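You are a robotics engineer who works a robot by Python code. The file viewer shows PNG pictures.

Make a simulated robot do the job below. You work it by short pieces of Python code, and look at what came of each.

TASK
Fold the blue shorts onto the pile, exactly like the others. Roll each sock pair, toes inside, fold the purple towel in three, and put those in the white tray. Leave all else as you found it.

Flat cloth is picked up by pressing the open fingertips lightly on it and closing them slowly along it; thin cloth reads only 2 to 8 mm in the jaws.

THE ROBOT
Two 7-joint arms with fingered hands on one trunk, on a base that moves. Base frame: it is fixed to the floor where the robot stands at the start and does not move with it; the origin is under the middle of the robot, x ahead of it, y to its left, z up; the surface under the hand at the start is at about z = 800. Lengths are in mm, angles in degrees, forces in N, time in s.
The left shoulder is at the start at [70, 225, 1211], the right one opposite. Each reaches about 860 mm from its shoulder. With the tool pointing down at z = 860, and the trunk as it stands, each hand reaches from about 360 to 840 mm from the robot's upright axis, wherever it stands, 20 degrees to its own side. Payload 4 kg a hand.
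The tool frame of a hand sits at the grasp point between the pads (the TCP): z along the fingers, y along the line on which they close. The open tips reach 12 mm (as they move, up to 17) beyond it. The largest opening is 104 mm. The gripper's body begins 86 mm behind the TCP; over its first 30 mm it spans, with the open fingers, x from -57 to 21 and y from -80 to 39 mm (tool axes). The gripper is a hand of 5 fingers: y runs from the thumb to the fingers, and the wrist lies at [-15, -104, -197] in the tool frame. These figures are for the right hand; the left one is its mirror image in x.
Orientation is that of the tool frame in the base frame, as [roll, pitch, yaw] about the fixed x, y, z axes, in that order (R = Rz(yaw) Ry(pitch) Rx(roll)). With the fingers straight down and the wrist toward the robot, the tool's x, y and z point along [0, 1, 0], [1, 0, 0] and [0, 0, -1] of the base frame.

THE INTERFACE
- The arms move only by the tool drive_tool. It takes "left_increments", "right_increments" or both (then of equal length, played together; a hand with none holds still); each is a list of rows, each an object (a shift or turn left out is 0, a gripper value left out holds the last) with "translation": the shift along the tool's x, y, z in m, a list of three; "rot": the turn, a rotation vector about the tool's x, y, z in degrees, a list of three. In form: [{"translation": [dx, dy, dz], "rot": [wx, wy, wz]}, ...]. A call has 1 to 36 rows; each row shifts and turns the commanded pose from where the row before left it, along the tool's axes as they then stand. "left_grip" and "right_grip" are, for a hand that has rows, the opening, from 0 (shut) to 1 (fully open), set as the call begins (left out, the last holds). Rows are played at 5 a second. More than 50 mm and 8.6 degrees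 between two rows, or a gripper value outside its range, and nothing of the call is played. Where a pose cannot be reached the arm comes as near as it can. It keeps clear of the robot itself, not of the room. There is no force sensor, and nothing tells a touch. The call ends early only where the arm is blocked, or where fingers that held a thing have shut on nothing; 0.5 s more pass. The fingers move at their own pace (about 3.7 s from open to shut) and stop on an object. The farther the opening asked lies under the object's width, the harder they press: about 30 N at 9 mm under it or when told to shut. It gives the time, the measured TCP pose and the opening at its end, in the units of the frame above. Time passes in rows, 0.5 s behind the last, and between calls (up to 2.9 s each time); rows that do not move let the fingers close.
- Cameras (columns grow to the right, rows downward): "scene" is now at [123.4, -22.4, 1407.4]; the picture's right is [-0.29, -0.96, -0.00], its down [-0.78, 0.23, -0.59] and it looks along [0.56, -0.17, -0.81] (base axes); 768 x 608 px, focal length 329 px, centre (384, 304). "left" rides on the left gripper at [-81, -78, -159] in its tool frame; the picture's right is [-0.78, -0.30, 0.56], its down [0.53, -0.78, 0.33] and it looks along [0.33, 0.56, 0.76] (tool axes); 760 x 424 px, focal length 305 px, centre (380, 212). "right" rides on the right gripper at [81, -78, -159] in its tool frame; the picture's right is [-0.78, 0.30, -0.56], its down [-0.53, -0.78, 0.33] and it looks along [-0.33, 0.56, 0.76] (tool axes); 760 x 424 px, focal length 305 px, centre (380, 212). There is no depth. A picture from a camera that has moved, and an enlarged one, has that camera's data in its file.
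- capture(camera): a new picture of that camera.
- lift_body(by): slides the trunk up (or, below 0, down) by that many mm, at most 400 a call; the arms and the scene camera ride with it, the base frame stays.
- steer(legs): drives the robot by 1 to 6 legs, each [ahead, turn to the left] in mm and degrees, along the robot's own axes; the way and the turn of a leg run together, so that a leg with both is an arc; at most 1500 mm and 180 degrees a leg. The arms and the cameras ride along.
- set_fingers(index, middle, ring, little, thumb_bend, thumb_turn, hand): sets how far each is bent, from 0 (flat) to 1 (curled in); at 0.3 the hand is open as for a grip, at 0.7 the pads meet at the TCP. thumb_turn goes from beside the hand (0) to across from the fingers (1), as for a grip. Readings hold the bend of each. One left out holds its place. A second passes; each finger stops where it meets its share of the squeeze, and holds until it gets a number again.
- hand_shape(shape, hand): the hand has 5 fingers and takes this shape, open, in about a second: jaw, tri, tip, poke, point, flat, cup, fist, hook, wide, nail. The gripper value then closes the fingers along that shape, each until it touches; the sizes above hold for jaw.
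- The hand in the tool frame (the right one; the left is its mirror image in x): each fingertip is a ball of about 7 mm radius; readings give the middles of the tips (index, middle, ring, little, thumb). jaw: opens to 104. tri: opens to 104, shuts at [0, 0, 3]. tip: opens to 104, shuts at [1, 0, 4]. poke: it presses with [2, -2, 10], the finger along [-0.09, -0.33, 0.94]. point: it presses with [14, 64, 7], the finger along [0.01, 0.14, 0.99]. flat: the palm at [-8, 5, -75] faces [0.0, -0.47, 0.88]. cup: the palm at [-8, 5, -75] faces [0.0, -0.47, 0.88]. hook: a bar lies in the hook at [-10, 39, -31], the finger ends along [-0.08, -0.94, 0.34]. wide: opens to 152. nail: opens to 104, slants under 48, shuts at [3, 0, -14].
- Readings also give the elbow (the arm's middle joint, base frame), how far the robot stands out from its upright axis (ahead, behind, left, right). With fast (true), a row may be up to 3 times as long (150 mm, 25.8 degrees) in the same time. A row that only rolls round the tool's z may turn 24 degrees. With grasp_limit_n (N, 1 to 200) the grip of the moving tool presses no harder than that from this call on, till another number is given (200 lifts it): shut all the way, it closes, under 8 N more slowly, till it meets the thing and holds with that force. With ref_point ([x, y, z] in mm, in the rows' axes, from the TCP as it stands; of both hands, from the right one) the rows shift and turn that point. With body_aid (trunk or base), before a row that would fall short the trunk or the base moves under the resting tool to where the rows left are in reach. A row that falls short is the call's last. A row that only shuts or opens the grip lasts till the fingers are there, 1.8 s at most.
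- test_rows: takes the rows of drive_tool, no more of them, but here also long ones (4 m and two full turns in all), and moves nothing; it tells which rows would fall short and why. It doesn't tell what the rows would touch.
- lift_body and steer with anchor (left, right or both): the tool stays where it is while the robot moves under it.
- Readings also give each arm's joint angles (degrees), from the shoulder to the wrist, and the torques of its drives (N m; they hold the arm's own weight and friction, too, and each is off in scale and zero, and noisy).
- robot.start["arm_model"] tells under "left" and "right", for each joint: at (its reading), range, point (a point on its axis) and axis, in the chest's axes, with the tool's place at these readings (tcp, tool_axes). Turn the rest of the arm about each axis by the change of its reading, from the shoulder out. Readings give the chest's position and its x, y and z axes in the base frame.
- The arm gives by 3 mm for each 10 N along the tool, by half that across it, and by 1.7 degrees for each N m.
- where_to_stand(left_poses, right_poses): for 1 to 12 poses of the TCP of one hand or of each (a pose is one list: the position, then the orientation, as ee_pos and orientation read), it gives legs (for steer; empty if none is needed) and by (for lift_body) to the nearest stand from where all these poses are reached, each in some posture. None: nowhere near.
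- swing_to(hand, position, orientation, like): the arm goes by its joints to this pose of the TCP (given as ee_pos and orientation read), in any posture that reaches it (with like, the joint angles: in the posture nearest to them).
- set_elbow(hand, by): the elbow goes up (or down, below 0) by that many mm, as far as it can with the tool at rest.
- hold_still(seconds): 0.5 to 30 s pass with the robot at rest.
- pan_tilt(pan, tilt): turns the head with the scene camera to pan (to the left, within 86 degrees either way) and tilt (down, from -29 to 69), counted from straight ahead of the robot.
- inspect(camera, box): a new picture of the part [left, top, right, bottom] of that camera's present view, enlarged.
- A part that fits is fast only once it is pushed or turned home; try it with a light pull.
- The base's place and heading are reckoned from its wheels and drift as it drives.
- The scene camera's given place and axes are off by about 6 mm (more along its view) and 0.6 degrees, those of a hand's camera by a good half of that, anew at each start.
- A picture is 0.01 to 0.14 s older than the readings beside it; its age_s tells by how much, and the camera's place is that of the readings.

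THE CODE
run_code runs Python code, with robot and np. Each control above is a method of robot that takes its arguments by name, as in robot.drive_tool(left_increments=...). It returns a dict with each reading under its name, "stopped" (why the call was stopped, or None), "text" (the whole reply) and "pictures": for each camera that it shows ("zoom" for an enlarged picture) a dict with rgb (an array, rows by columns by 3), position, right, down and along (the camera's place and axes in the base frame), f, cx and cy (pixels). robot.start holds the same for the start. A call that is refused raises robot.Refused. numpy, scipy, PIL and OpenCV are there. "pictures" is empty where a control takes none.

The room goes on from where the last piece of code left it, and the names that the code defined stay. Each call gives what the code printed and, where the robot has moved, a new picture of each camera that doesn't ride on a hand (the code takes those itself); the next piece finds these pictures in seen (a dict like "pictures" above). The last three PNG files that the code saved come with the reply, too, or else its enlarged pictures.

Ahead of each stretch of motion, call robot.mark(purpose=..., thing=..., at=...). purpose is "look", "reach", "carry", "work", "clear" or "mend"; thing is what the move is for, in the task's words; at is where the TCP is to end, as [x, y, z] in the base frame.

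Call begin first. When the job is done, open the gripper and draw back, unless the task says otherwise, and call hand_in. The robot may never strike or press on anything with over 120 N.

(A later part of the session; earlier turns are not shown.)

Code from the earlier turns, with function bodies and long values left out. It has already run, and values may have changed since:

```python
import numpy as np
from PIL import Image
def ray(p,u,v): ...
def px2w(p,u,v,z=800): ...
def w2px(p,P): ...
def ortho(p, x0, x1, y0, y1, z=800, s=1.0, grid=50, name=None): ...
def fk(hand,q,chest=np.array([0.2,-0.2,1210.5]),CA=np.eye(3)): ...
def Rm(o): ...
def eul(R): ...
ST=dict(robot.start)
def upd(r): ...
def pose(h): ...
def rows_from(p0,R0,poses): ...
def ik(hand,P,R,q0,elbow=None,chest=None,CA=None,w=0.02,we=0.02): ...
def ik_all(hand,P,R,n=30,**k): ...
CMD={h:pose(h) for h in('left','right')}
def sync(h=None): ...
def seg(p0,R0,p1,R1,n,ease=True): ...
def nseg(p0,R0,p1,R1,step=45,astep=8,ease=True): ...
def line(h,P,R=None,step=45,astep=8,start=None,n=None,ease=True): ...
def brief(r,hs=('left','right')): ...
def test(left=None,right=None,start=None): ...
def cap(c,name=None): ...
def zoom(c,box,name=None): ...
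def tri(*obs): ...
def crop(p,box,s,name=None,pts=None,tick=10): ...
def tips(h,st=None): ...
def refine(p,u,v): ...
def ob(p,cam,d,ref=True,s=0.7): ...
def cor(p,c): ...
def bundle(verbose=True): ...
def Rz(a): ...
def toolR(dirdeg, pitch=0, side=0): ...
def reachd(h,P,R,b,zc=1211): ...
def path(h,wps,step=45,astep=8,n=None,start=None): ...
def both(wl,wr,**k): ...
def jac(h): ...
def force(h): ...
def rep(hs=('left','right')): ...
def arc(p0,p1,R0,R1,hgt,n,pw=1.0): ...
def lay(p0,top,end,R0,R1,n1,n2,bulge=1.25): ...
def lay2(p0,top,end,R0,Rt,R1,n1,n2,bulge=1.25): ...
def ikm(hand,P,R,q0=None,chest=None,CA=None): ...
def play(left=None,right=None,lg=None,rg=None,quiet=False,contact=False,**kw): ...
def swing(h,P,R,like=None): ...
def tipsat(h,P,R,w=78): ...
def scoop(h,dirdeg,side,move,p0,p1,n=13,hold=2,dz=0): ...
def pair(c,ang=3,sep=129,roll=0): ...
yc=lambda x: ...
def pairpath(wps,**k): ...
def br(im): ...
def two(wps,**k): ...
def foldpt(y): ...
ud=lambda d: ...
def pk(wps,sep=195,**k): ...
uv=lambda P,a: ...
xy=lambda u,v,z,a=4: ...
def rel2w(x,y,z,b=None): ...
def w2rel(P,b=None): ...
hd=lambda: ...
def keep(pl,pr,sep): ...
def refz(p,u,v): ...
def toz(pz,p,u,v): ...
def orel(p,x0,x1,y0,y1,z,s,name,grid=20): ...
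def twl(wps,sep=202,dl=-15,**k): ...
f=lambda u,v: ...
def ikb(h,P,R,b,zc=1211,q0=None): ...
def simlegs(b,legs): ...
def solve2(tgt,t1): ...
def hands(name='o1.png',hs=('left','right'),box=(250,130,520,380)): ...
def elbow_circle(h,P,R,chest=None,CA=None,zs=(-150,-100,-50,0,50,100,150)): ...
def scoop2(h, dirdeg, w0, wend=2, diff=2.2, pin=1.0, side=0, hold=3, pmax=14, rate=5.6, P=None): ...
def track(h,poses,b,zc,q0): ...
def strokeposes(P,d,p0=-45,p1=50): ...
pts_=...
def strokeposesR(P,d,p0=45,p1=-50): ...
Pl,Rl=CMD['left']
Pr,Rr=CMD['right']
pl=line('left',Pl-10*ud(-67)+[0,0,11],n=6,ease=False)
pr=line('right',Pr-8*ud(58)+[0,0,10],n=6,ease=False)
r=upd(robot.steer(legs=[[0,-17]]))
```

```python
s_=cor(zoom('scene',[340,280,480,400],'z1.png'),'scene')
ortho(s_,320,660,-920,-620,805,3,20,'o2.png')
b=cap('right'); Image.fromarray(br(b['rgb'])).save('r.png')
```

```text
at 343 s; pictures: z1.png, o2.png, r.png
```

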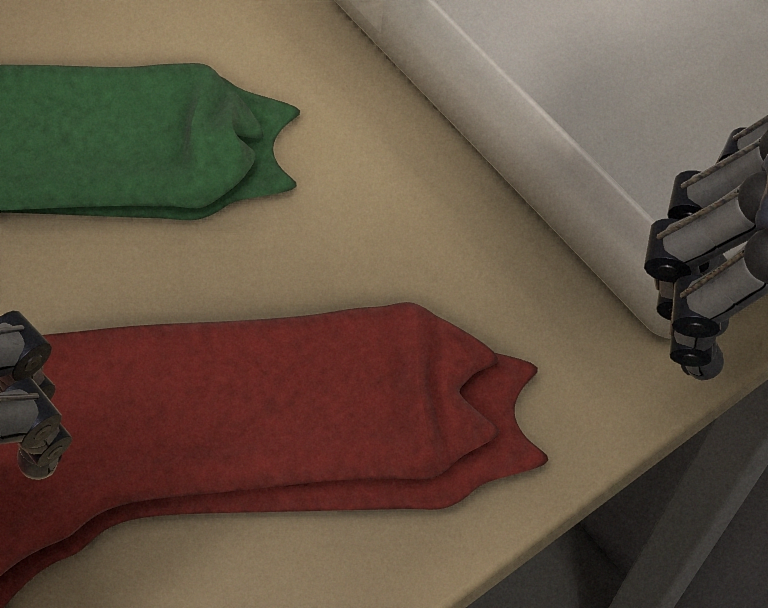

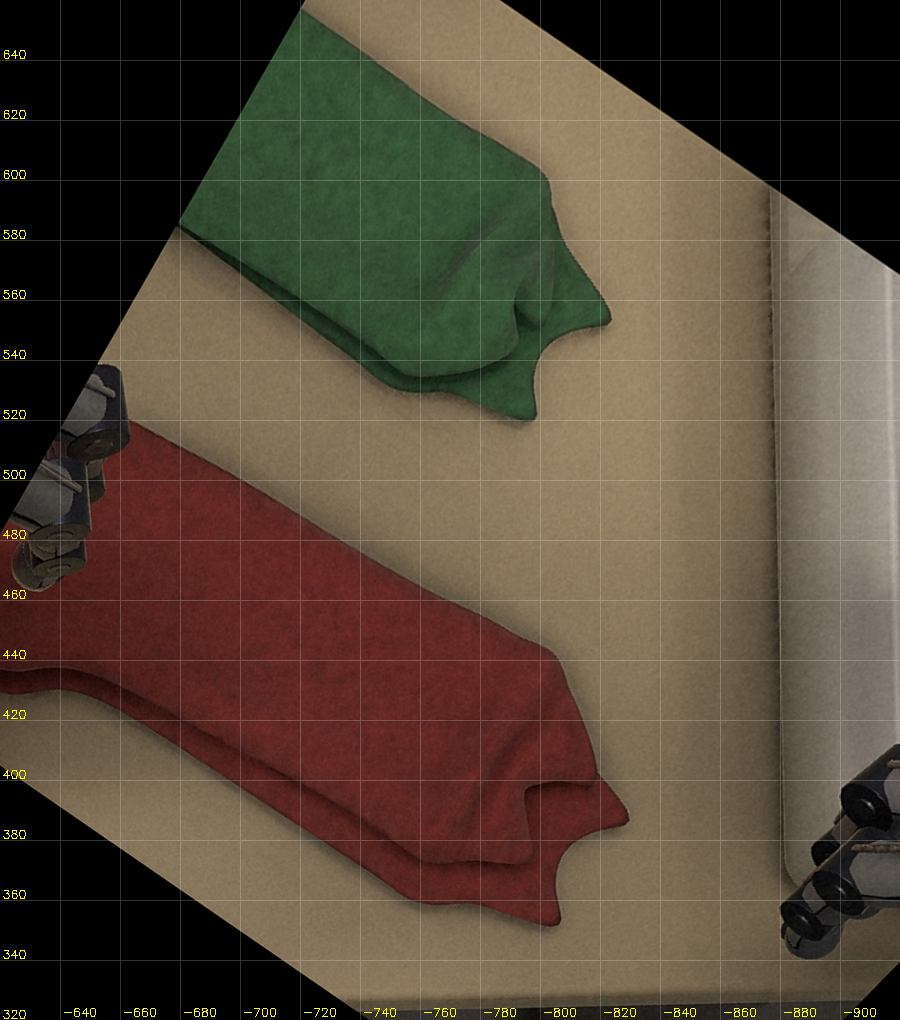

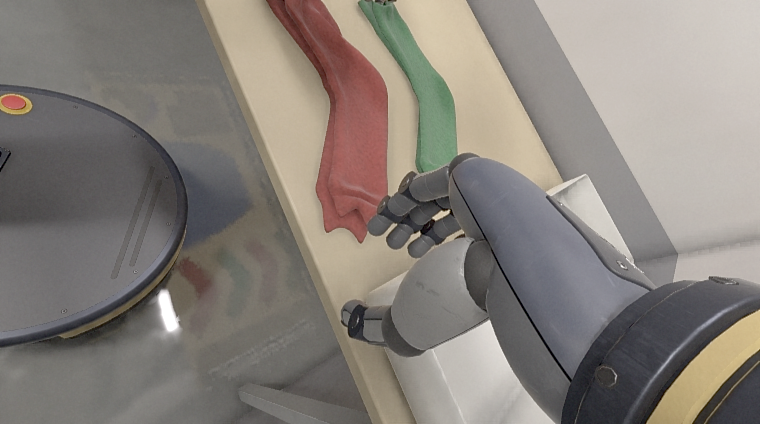

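```python
def AL(a,l,d,z=0): return a*ud(d)+l*ud(d+90)+np.array([0,0,z])
def al(P,d): return np.array([np.dot(P[:2],ud(d)[:2]),np.dot(P[:2],ud(d+90)[:2])])
g=AL(-482.5,-732,59); R0_=toolR(59-180,-3)
stow=rel2w(340,-400,950); Rst=toolR(-28+35,0)
pl,pr=both([(g+[15,40,885],R0_),(g+[0,0,842],R0_)],[(stow,Rst)],step=30)
o=track('right',pr[::3],ST['robot x, y, heading'],1250,ST['right_joint angles']); print([x[2].tolist() for x in o])
r=test(pl,pr)
if 'every row' in r['text']:
    play(pl,pr,lg=61/104); print(ST['chest axes'])
    a=cor(cap('left','l.png'),'left')
    ia=ortho(a,320,500,-900,-700,805,3,20,'o1.png')
```

```text
[[-49.0, -1028.0, 1238.0], [-99.0, -1007.0, 1241.0], [-149.0, -976.0, 1244.0], [-177.0, -952.0, 1245.0]]
every row is in reach
left fingertips at the last pose, as now bent (base frame): [[358.0, -813.0, 836.0], [373.0, -822.0, 837.0], [386.0, -831.0, 840.0], [398.0, -842.0, 852.0], [395.0, -764.0, 841.0]]
right fingertips at the last pose, as now bent (base frame): [[233.0, -986.0, 946.0], [235.0, -1002.0, 946.0], [237.0, -1018.0, 950.0], [241.0, -1034.0, 962.0], [175.0, -999.0, 947.0]]
t 345.5 stopped None chest [92.4, -481.9, 1251.2] base [95.5, -481.5, -28.3]
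  left [378.7, -790.5, 841.8] [-176.7, 0.2, -31.1] w 59.5 q [58.7, 8.9, -89.2, 88.4, 68.0, -52.5, -15.6] elbow [523.0, -421.0, 1081.0] cmd-meas [ 0.2 -0.1  0.2]
  right [204.6, -995.8, 949.4] [179.8, 0.0, 96.9] w 43.8 q [88.3, 109.3, -110.3, 125.0, 94.9, -37.2, -28.1] elbow [-183.0, -950.0, 1247.0] cmd-meas [0.6 0.9 0.6]
[[0.8816, -0.472, -0.0002], [0.472, 0.8816, 0.0003], [0.0, -0.0003, 1.0]]
at 345 s; pictures: scene, l.png, o1.png
```

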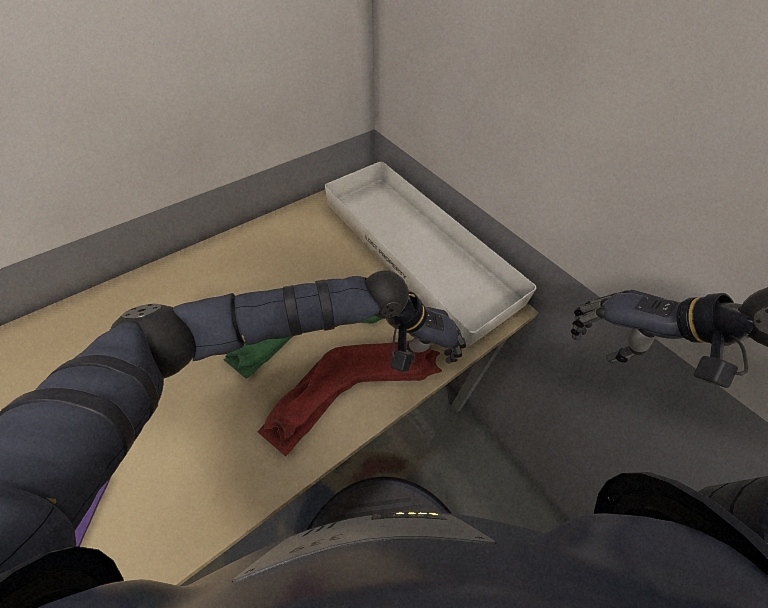

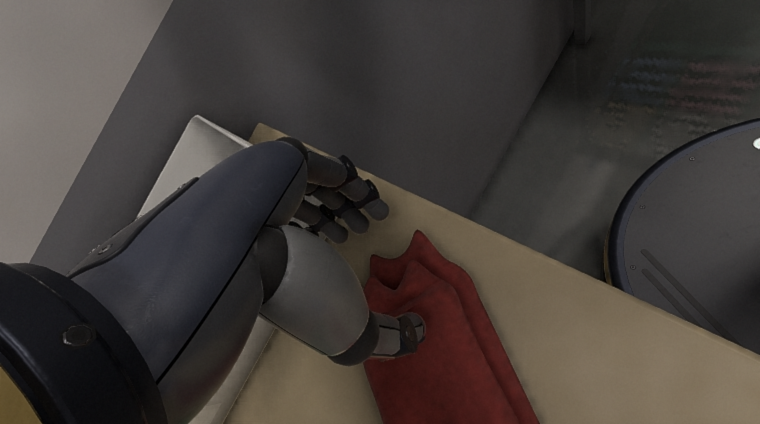

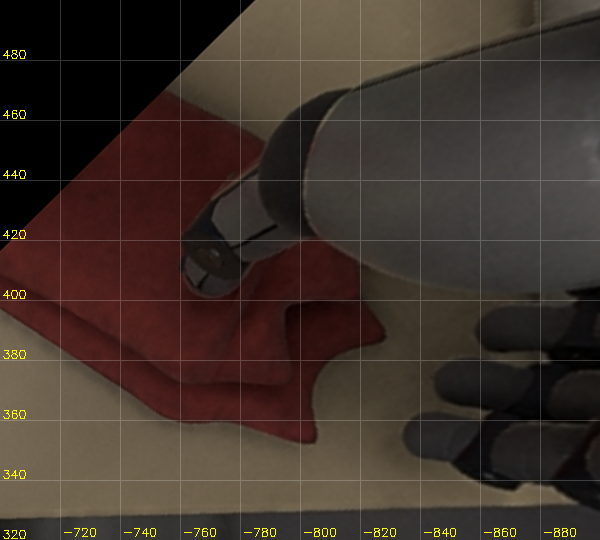

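```python
robot.mark(purpose='work',thing='roll the red sock pair from the toes',at=[430,-705,835])
pl=line('left',g+[0,0,812.5],R0_,n=4)
play(pl,None,contact=True,quiet=True); rep(('left',))
def lz(name,box=(280,140,500,380)):
    z=robot.inspect(camera='left',box=list(box))['pictures']['zoom']; im=br(z['rgb']); 
    if name: Image.fromarray(im).save(name)
    return im
def sz(P,name,r=55):
    u,v=w2px(cor(cap('scene'),'scene'),P); z=robot.inspect(camera='scene',box=[int(u-r*1.26),int(v-r),int(u+r*1.26),int(v+r)])['pictures']['zoom']; im=br(z['rgb'])
    if name: Image.fromarray(im).save(name)
    return cor(z,'scene')
lz('o1.png')
sl=scoop2('left',59-180,59.5,wend=8,diff=-5,pin=-1)
play(sl,None,lg=0,contact=True,quiet=True); rep(('left',))
lz('o2.png'); sz(g+[0,0,815],'z1.png',40)
```

```text
left z [378.6, -790.9, 813.5] d [-0.3 -0.3  1. ] F [ 1.6 11.3 10.8] w 59.5 tips [[-5.6, 37.4, 3.6], [10.4, 37.2, 2.8], [-0.6, -39.3, 3.2]]
left z [392.0, -769.4, 813.9] d [-0.2 -0.9  1.4] F [ 1.7 10.9 12.8] w 0.0 tips [[-7.2, 5.6, 4.5], [12.5, 2.9, 5.5], [0.9, -13.5, 5.5]]
at 350 s; pictures: scene, o1.png, o2.png, z1.png
```

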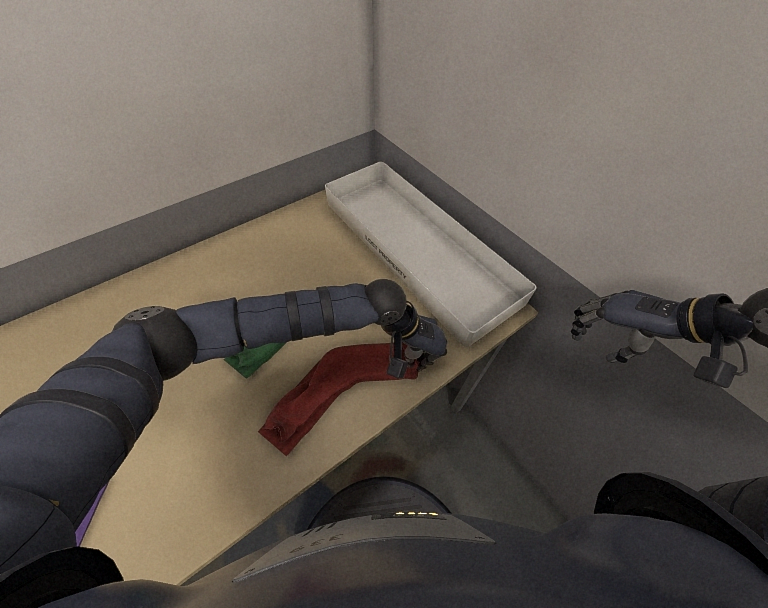

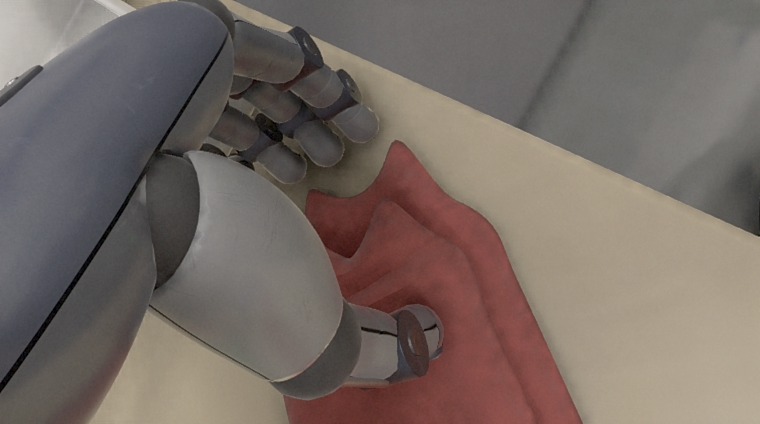

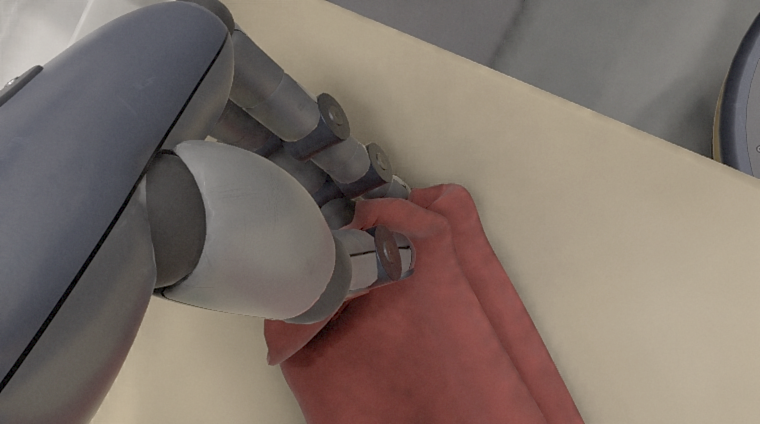

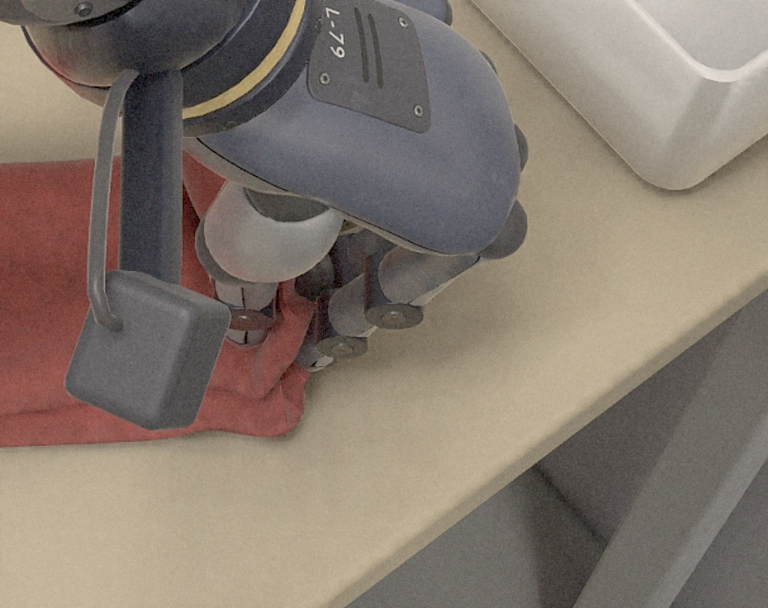

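```python
P=CMD['left'][0].copy(); d=59
pl=path('left',[(P+5*ud(d)+[0,0,22],toolR(d-180,0)),(P+22*ud(d)+[0,0,42],toolR(d-180,22))],step=14)
r=test(pl+[(P+55*ud(d)+[0,0,22],toolR(d-180,50))],None)
if 'every row' in r['text']:
    play(pl,None); rep(('left',))
    lz('o2.png',(240,100,560,420)); sz(CMD['left'][0]-[0,0,20],'z1.png',45)
    b=cap('right'); Image.fromarray(br(b['rgb'])).save('r.png')
```

```text
every row is in reach
left fingertips at the last pose, as now bent (base frame): [[411.0, -723.0, 834.0], [427.0, -732.0, 833.0], [444.0, -736.0, 834.0], [461.0, -737.0, 844.0], [423.0, -719.0, 822.0]]
t 351.6 stopped None chest [92.3, -481.9, 1250.1] base [95.5, -481.5, -28.3]
  left [404.0, -749.7, 854.9] [158.1, -0.4, -30.8] w 0.0 q [47.2, 27.3, -80.3, 96.3, 91.4, -33.4, -48.7] elbow [521.0, -304.0, 1047.0] cmd-meas [-0.5  0.  -0.4]
left z [404.0, -749.7, 854.9] d [ 0.5 -0.   0.4] F [0.2 5.7 4.8] w 0.0 tips [[-4.9, 7.2, 5.2], [10.9, 3.7, 5.8], [0.5, -9.1, 4.7]]
at 352 s; pictures: scene, o2.png, z1.png, r.png
```

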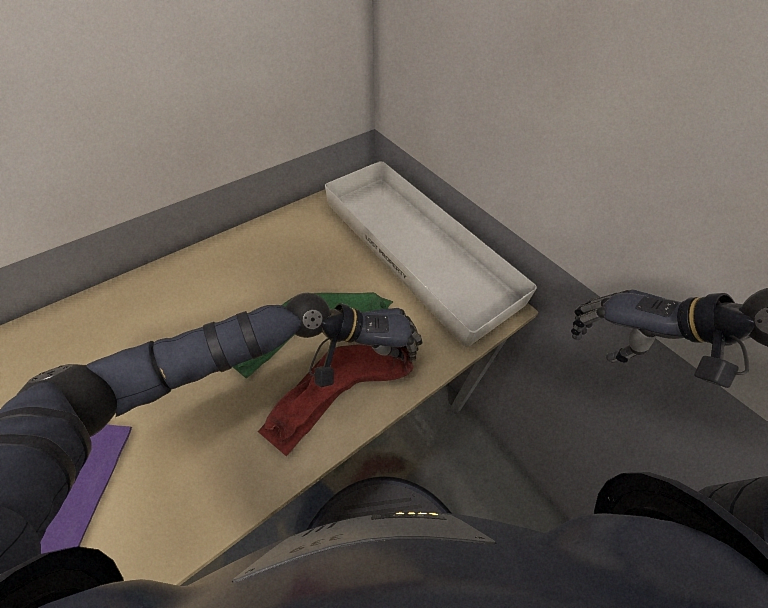

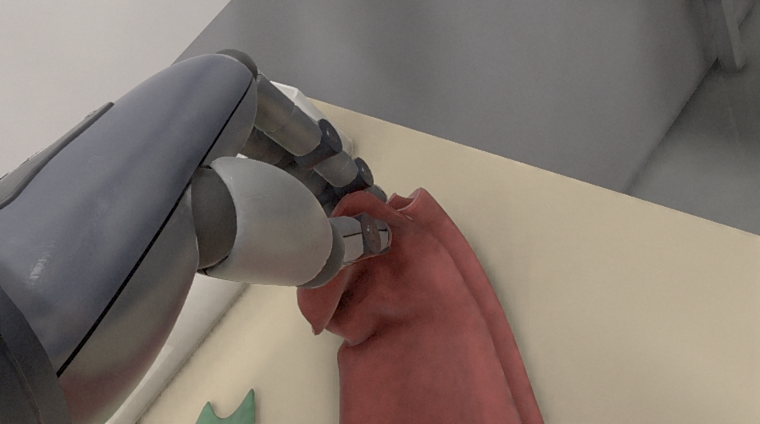

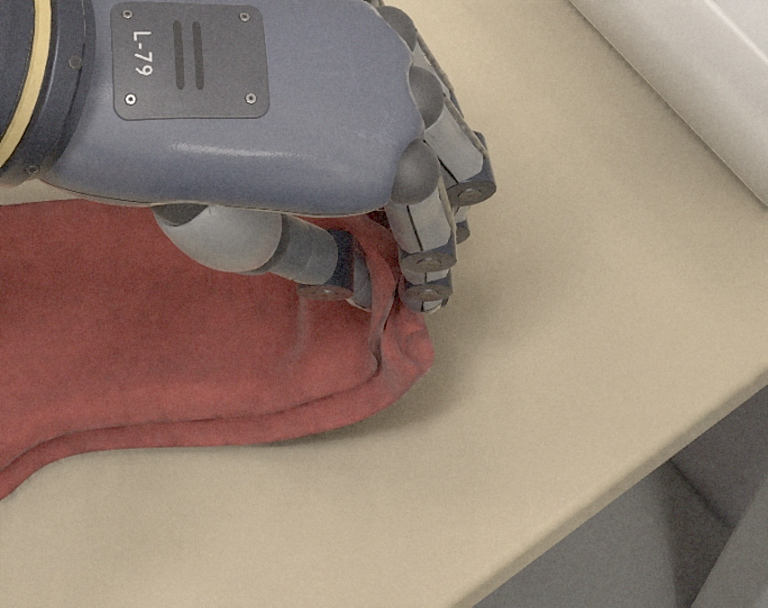

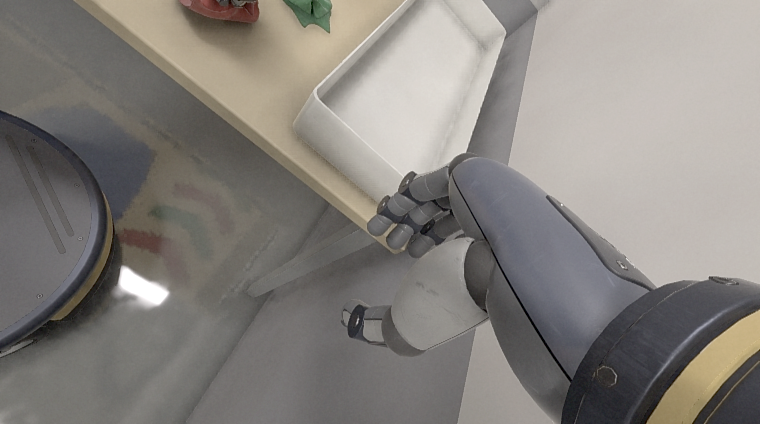

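```python
pl=path('left',[(P+45*ud(d)+[0,0,42],toolR(d-180,42)),(P+66*ud(d)+[0,0,26],toolR(d-180,52))],step=12)
r=test(pl,None)
if 'every row' in r['text']:
    play(pl,None); rep(('left',))
    lz('o2.png',(240,100,560,420)); sz(CMD['left'][0]-[0,0,20],'z1.png',45)
    b=zoom('right',[150,0,330,100]); Image.fromarray(br(b['rgb'])).save('r.png')
```

```text
every row is in reach
left fingertips at the last pose, as now bent (base frame): [[417.0, -716.0, 841.0], [432.0, -724.0, 838.0], [450.0, -726.0, 838.0], [467.0, -727.0, 847.0], [427.0, -710.0, 829.0]]
t 353.4 stopped None chest [92.3, -481.5, 1250.2] base [95.5, -481.5, -28.3]
  left [426.5, -712.3, 838.9] [127.8, -0.3, -30.8] w 0.0 q [20.7, 25.0, -50.7, 78.9, 131.9, -54.9, -107.0] elbow [425.0, -262.0, 969.0] cmd-meas [-0.3  0.4 -0.4]
left z [426.5, -712.3, 838.9] d [ 0.3 -0.4  0.4] F [ 5.2 -5.5  1.2] w 0.0 tips [[-4.9, 7.2, 5.2], [10.9, 3.7, 5.8], [-0.2, -8.2, 4.0]]
at 353 s; pictures: scene, o2.png, z1.png, r.png
```

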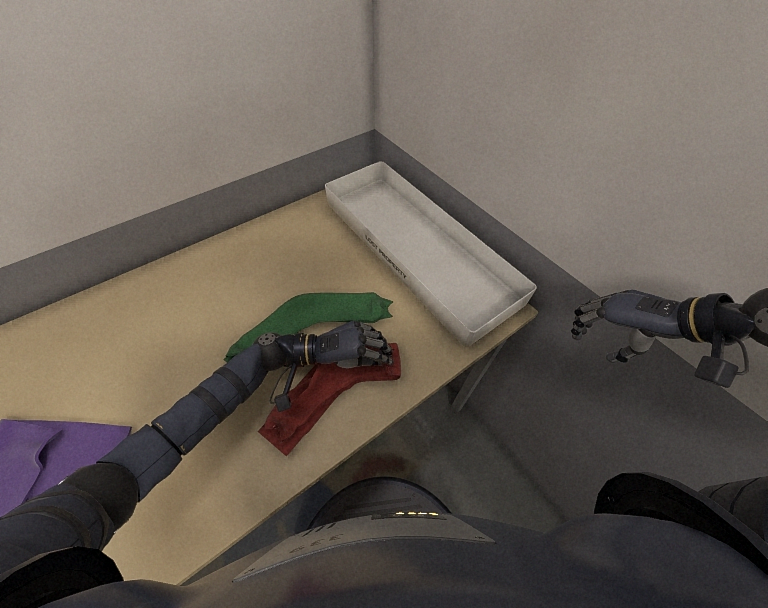

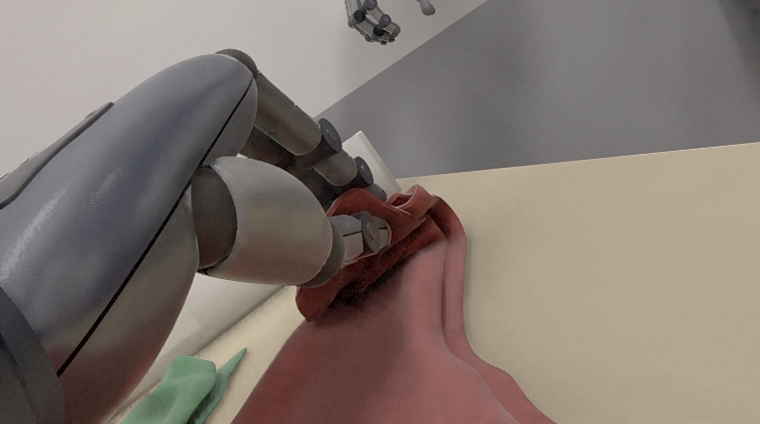

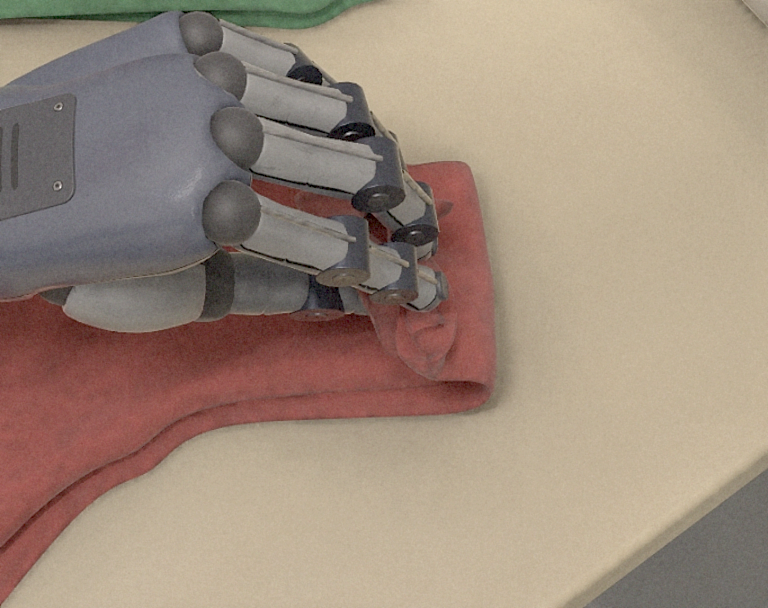

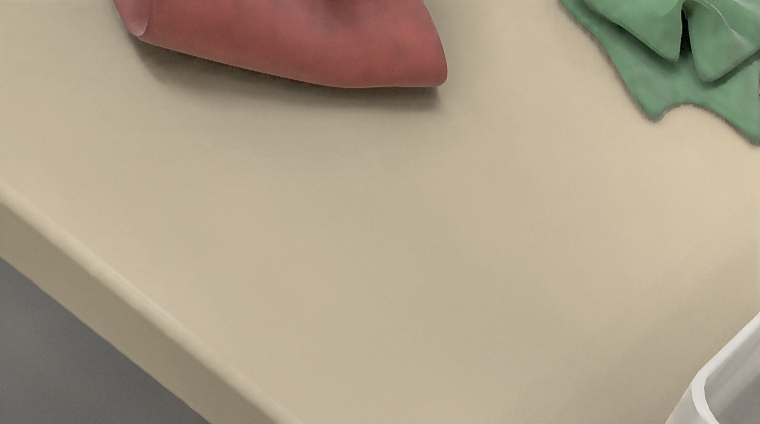

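```python
R52=toolR(d-180,52)
pl=line('left',P+72*ud(d)+[0,0,19],R52,n=3)
play(pl,None,quiet=True)
pl=line('left',P+90*ud(d)+[0,0,32],R52,n=6,ease=False)
pl+=path('left',[(P+105*ud(d)+[0,0,55],toolR(d-180,42)),(P+95*ud(d)+[0,0,75],toolR(d-180,20))],start=pl[-1],step=20)
r=test(pl,None)
if 'every row' in r['text']:
    play(pl,None,lg=56/104); rep(('left',))
    a=cor(cap('left'),'left'); Image.fromarray(br(a['rgb'])).save('l.png'); s_=sz(P+55*ud(d),'z1.png',45)
    b=zoom('right',[150,0,330,100]); Image.fromarray(br(b['rgb'])).save('r.png')
```

```text
every row is in reach
left fingertips at the last pose, as now bent (base frame): [[432.0, -692.0, 885.0], [447.0, -698.0, 883.0], [465.0, -702.0, 887.0], [479.0, -707.0, 899.0], [444.0, -682.0, 881.0]]
t 357.2 stopped None chest [92.3, -481.9, 1250.2] base [95.5, -481.5, -28.3]
  left [440.7, -687.6, 887.3] [160.0, -0.1, -31.1] w 56.0 q [47.5, 38.4, -74.9, 104.6, 96.0, -40.0, -50.7] elbow [529.0, -244.0, 1071.0] cmd-meas [0.4 0.5 0.2]
left z [440.7, -687.6, 887.3] d [-0.4 -0.5 -0.2] F [-0.3  1.8  4.4] w 56.0 tips [[-5.3, 34.9, 3.3], [11.3, 34.5, 4.0], [-0.3, -35.7, 3.1]]
at 357 s; pictures: scene, l.png, z1.png, r.png
```

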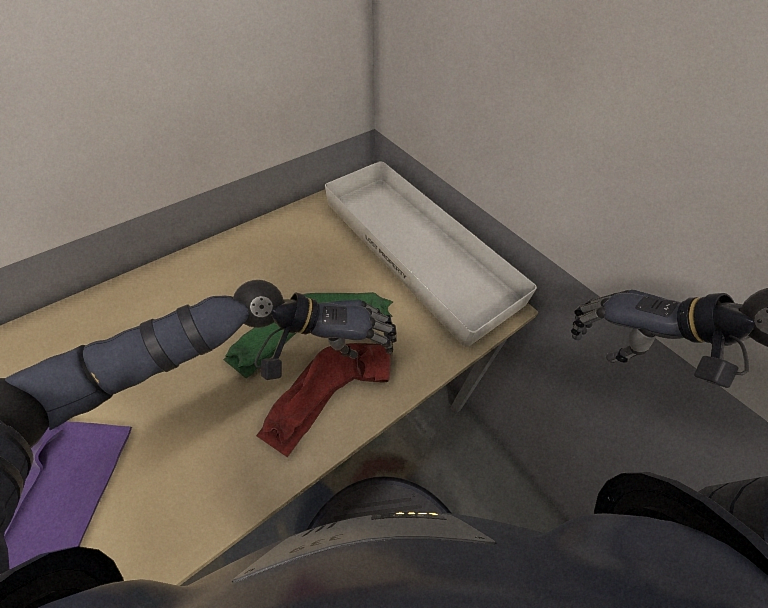

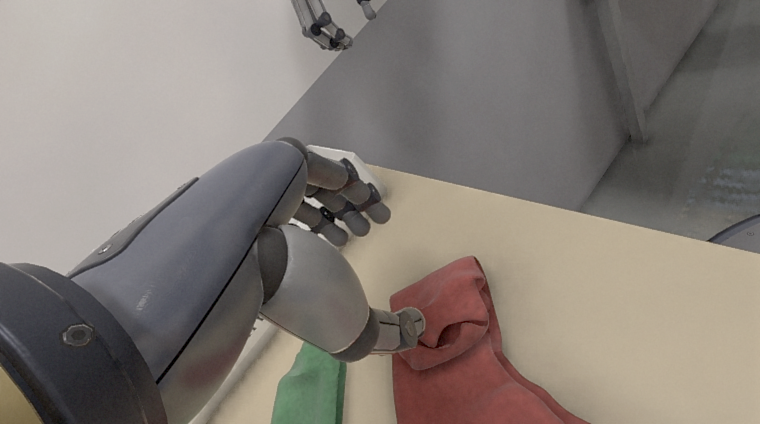

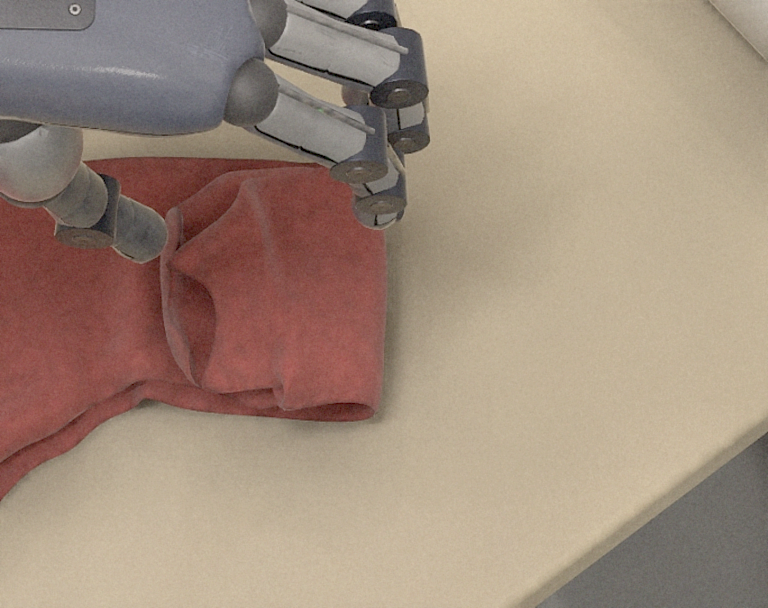

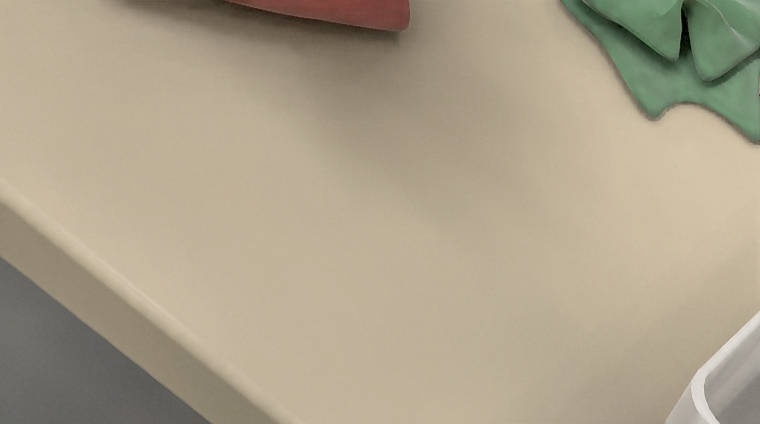

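```python
def oal(p,d,a0,a1,l0,l1,z,s,name=None,grid=20):
    q=dict(p); R=Rz(-d)
    q['position']=R@p['position']
    for k in('right','down','along'): q[k]=R@p[k]
    return ortho(q,a0,a1,l0,l1,z=z,s=s,grid=grid,name=name)
s2=cor(zoom('scene',[240,290,420,470]),'scene')
ortho(s2,340,700,-820,-420,810,2.2,20,'o2.png')
i1=oal(s_,59,-440,-280,-820,-660,815,3); i2=oal(a,59,-440,-280,-820,-660,815,3)
Image.fromarray(br(np.hstack([i1,i2]))).save('o1.png')
za=cor(zoom('left',[370,230,530,390]),'left'); Image.fromarray(br(za['rgb'])).save('z2.png')
```

```text
at 357 s; pictures: o2.png, o1.png, z2.png
```

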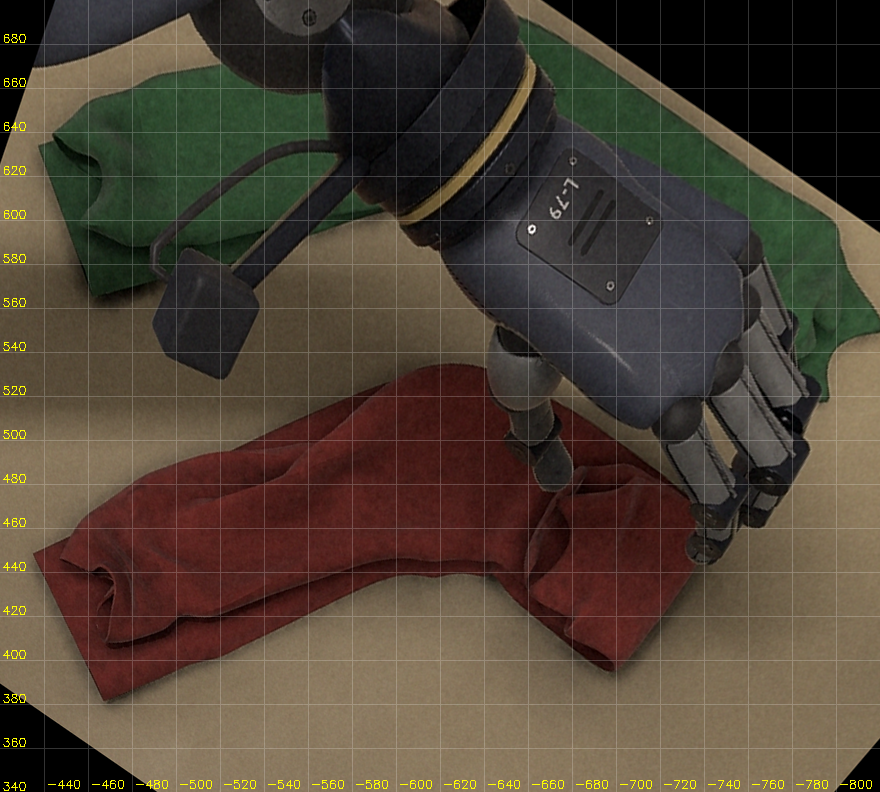

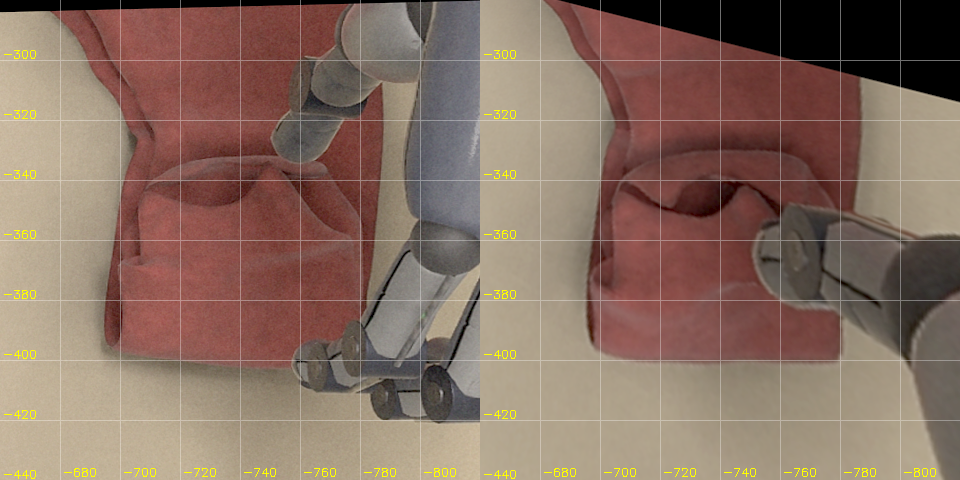

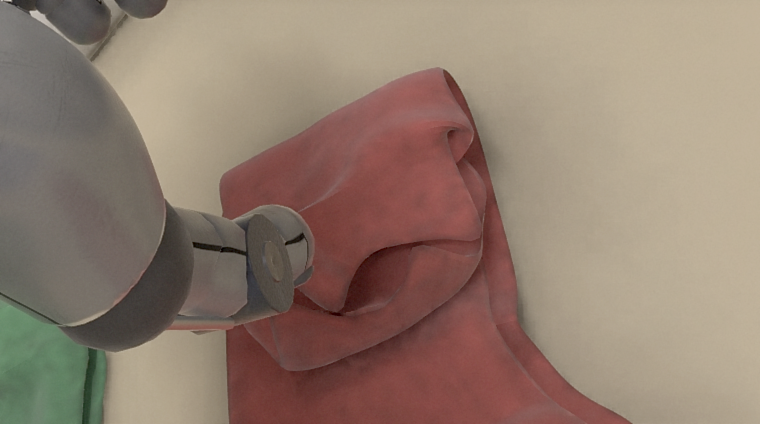

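```python
def t2p(aF,zF,aT,zT,l,d):
    # left hand, fingers behind, thumb in front; centres of the tips along d and in height
    p=np.degrees(np.arctan2(zF-zT,aT-aF)); R=toolR(d-180,p); w=np.hypot(aT-aF,zF-zT)-14.6
    return (AL((aF+aT)/2,l,d,(zF+zT)/2)-3.7*R[:,2],R),w,p
d=59;l=-731
(p0,w0,pp)=t2p(-410,809,-320,818,l,d); print(w0,pp,p0[0])
pl=path('left',[(p0[0]+[0,0,35],p0[1]),p0],step=16)
r=test(pl,None)
if 'every row' in r['text']:
    play(pl,None,lg=w0/104,contact=True,quiet=True); rep(('left',))
    lz('o1.png',(240,100,560,420))
    n=int(np.ceil((w0-24)/5.6)); sl=[]
    for i in range(1,n+1):
        w=max(24,w0-5.6*i); zT=818+6*(i/n)**2; aF=-410+3*i/n
        aT=aF+np.sqrt((w+14.6)**2-(zT-809)**2); sl.append(t2p(aF,809,aT,zT,l,d)[0])
    play(sl+[sl[-1]],None,lg=24/104,contact=True,quiet=True); rep(('left',))
    lz('o2.png',(240,100,560,420)); s_=sz(CMD['left'][0],'z1.png',45)
```

```text
75.84888059008802 -5.710593137499642 [ 438.4 -689.7  817.2]
every row is in reach
left fingertips at the last pose, as now bent (base frame): [[415.0, -716.0, 810.0], [430.0, -725.0, 810.0], [444.0, -734.0, 814.0], [455.0, -745.0, 825.0], [457.0, -659.0, 818.0]]
left z [438.1, -689.7, 817.7] d [-0.3 -0.   0.5] F [-0.9  5.8  7.4] w 76.0 tips [[-5.9, 44.1, 3.6], [10.7, 45.4, 4.0], [-0.9, -46.0, 2.7]]
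left z [425.8, -711.6, 820.5] d [ 0.4 -0.3  0.6] F [-0.5  8.7  7.7] w 15.0 tips [[-5.3, 13.3, 4.6], [10.8, 14.0, 3.7], [-1.1, -16.0, 3.1]]
at 363 s; pictures: scene, o1.png, o2.png, z1.png
```

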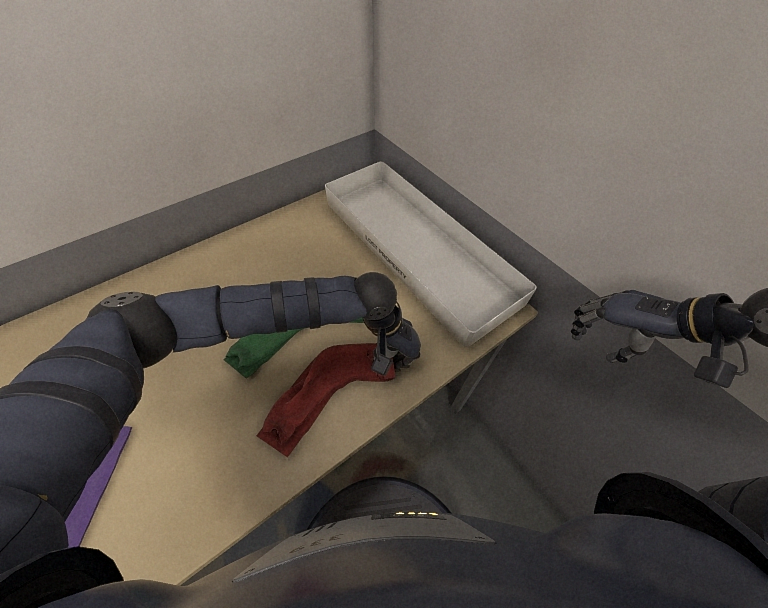

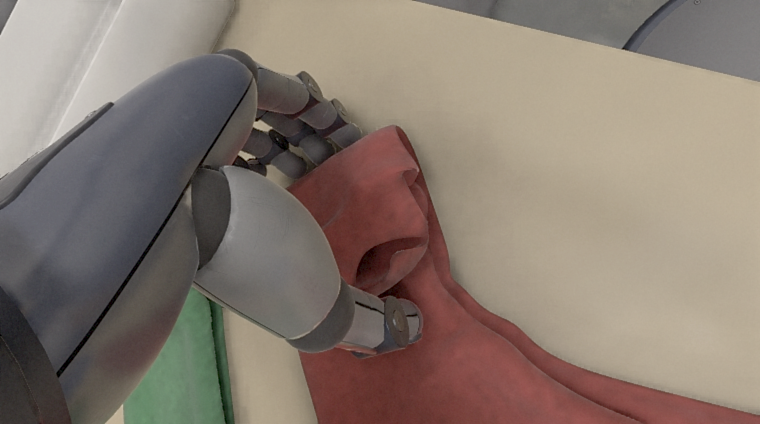

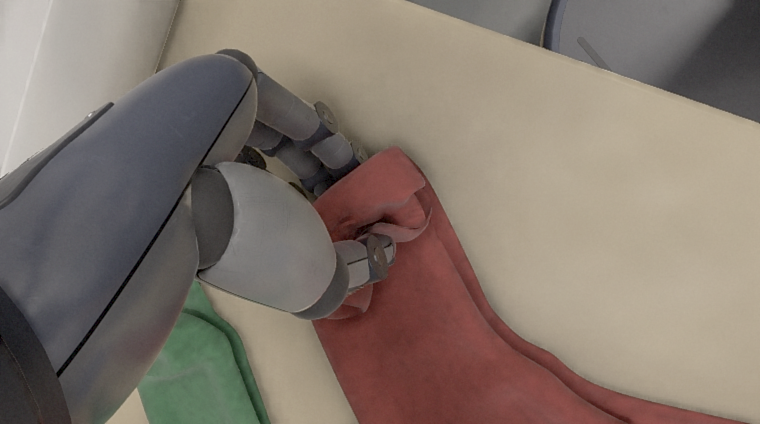

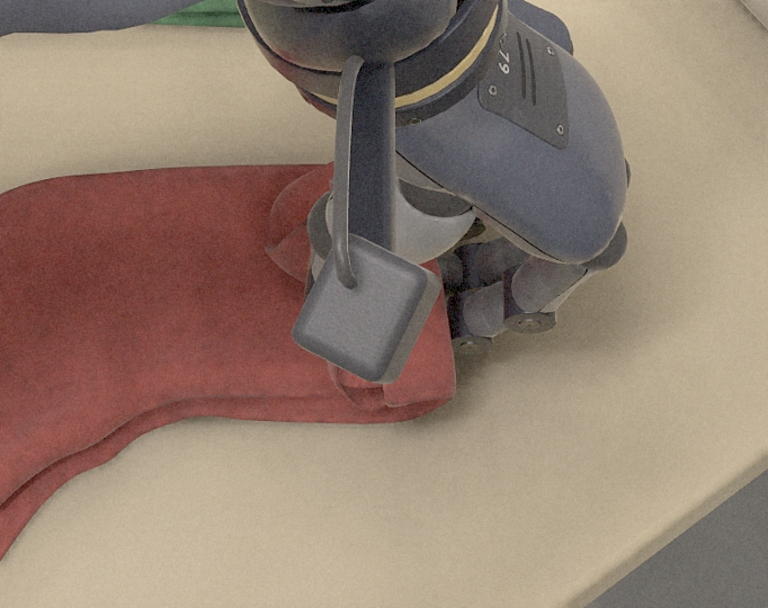

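```python
a0=al(CMD['left'][0],d)[0]; print(a0,eul(CMD['left'][1]))
pl=path('left',[(AL(a0+6,l,d,832),toolR(d-180,0)),(AL(a0+24,l,d,842),toolR(d-180,30)),(AL(a0+46,l,d,834),toolR(d-180,54))],step=12)
r=test(pl,None)
if 'every row' in r['text']:
    play(pl,None); rep(('left',))
    lz('o2.png',(240,100,560,420)); s_=sz(CMD['left'][0]-[0,0,15],'z1.png',45)
```

```text
-390.6546857534196 [-157.1    0.   -31. ]
every row is in reach
left fingertips at the last pose, as now bent (base frame): [[438.0, -678.0, 842.0], [453.0, -686.0, 843.0], [470.0, -691.0, 841.0], [488.0, -691.0, 849.0], [452.0, -666.0, 819.0]]
t 365.8 stopped None chest [92.4, -481.7, 1249.9] base [95.5, -481.5, -28.3]
  left [448.8, -672.0, 833.9] [125.9, 0.1, -31.1] w 14.5 q [20.7, 29.6, -50.6, 76.5, 139.0, -60.5, -112.1] elbow [433.0, -239.0, 979.0] cmd-meas [0.3 0.1 0.1]
left z [448.8, -672.0, 833.9] d [-0.3 -0.1 -0.1] F [ 5.4 -9.1  0.3] w 14.5 tips [[-5.4, 11.9, 3.9], [11.8, 12.1, 3.2], [-1.1, -16.0, 3.1]]
at 366 s; pictures: scene, o2.png, z1.png
```

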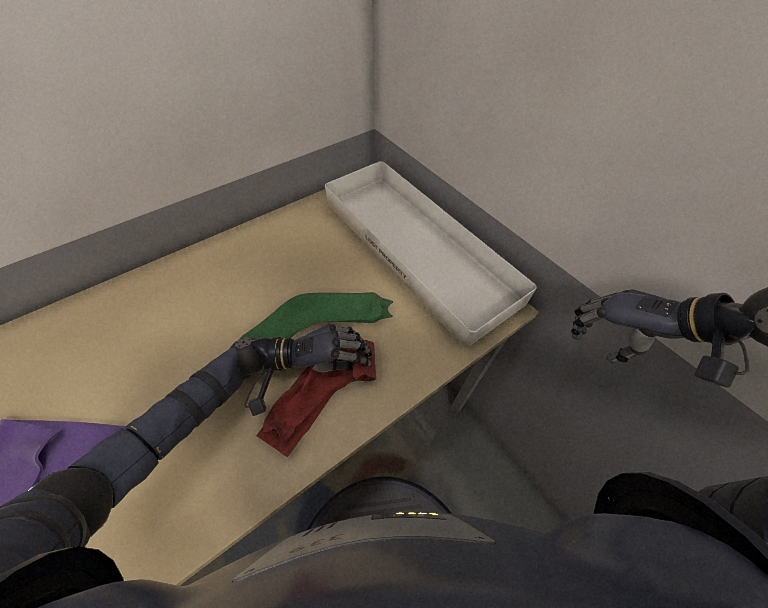

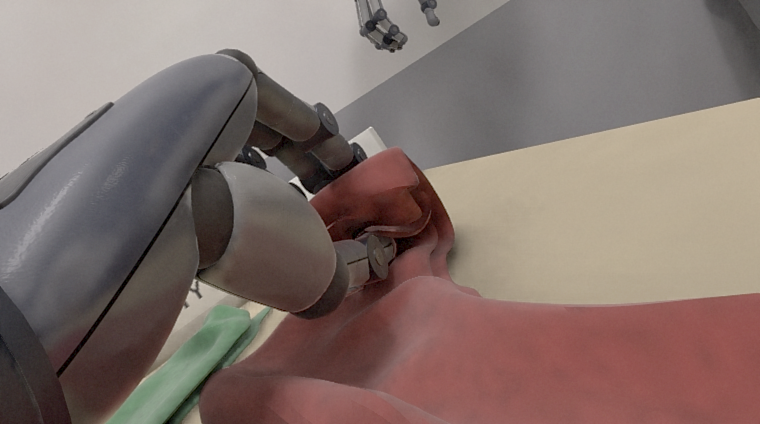

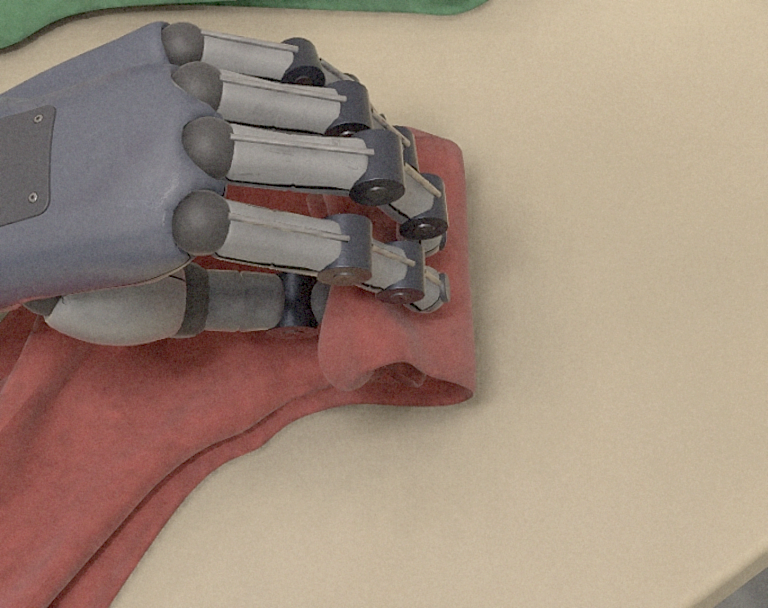

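```python
def release(d,l,w,back=0,pend=5,dn=None,zup=32):
    a,z=al(CMD['left'][0],d)[0],CMD['left'][0][2]
    R=CMD['left'][1]; p=np.degrees(np.arcsin(R[2,1]))
    pl=line('left',AL(a+14,l,d,z+14),toolR(d-180,p-2),n=4,ease=False)
    pl+=path('left',[(AL(a+20,l,d,z+28),toolR(d-180,p-20)),(AL(a+8-back,l,d,z+zup),toolR((dn or d)-180,pend))],start=pl[-1],step=16,astep=9)
    r=test(pl,None)
    if 'every row' in r['text']: play(pl,None,lg=w/104)
def view(d,c,z=820,r=80,extra=True):
    a=cor(cap('left'),'left'); s_=sz(c,None,50); ca,cl=al(np.array(c),d)
    za=cor(zoom('left',[260,150,560,420]),'left')
    ca=round(ca/10)*10;cl=round(cl/10)*10
    i1=oal(s_,d,ca-r,ca+r,cl-r,cl+r,z,3); i2=oal(za,d,ca-r,ca+r,cl-r,cl+r,z,3)
    Image.fromarray(br(np.hstack([i1,i2]))).save('o1.png')
    Image.fromarray(br(s_['rgb'])).save('z1.png'); Image.fromarray(br(za['rgb'])).save('z2.png')
    return s_,za
release(d,l,70,pend=10)
s_,za=view(d,AL(-335,-735,d,820))
```

```text
every row is in reach
left fingertips at the last pose, as now bent (base frame): [[441.0, -673.0, 864.0], [456.0, -682.0, 865.0], [473.0, -686.0, 867.0], [486.0, -694.0, 880.0], [460.0, -652.0, 860.0]]
t 369.1 stopped None chest [92.3, -482.2, 1250.5] base [95.5, -481.5, -28.3]
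  left [453.6, -665.9, 865.8] [170.0, -0.1, -31.0] w 71.5 q [53.3, 39.0, -81.9, 105.2, 87.7, -42.6, -41.2] elbow [543.0, -249.0, 1092.0] cmd-meas [-0.4  0.8  0.2]
at 369 s; pictures: scene, o1.png, z1.png, z2.png
```

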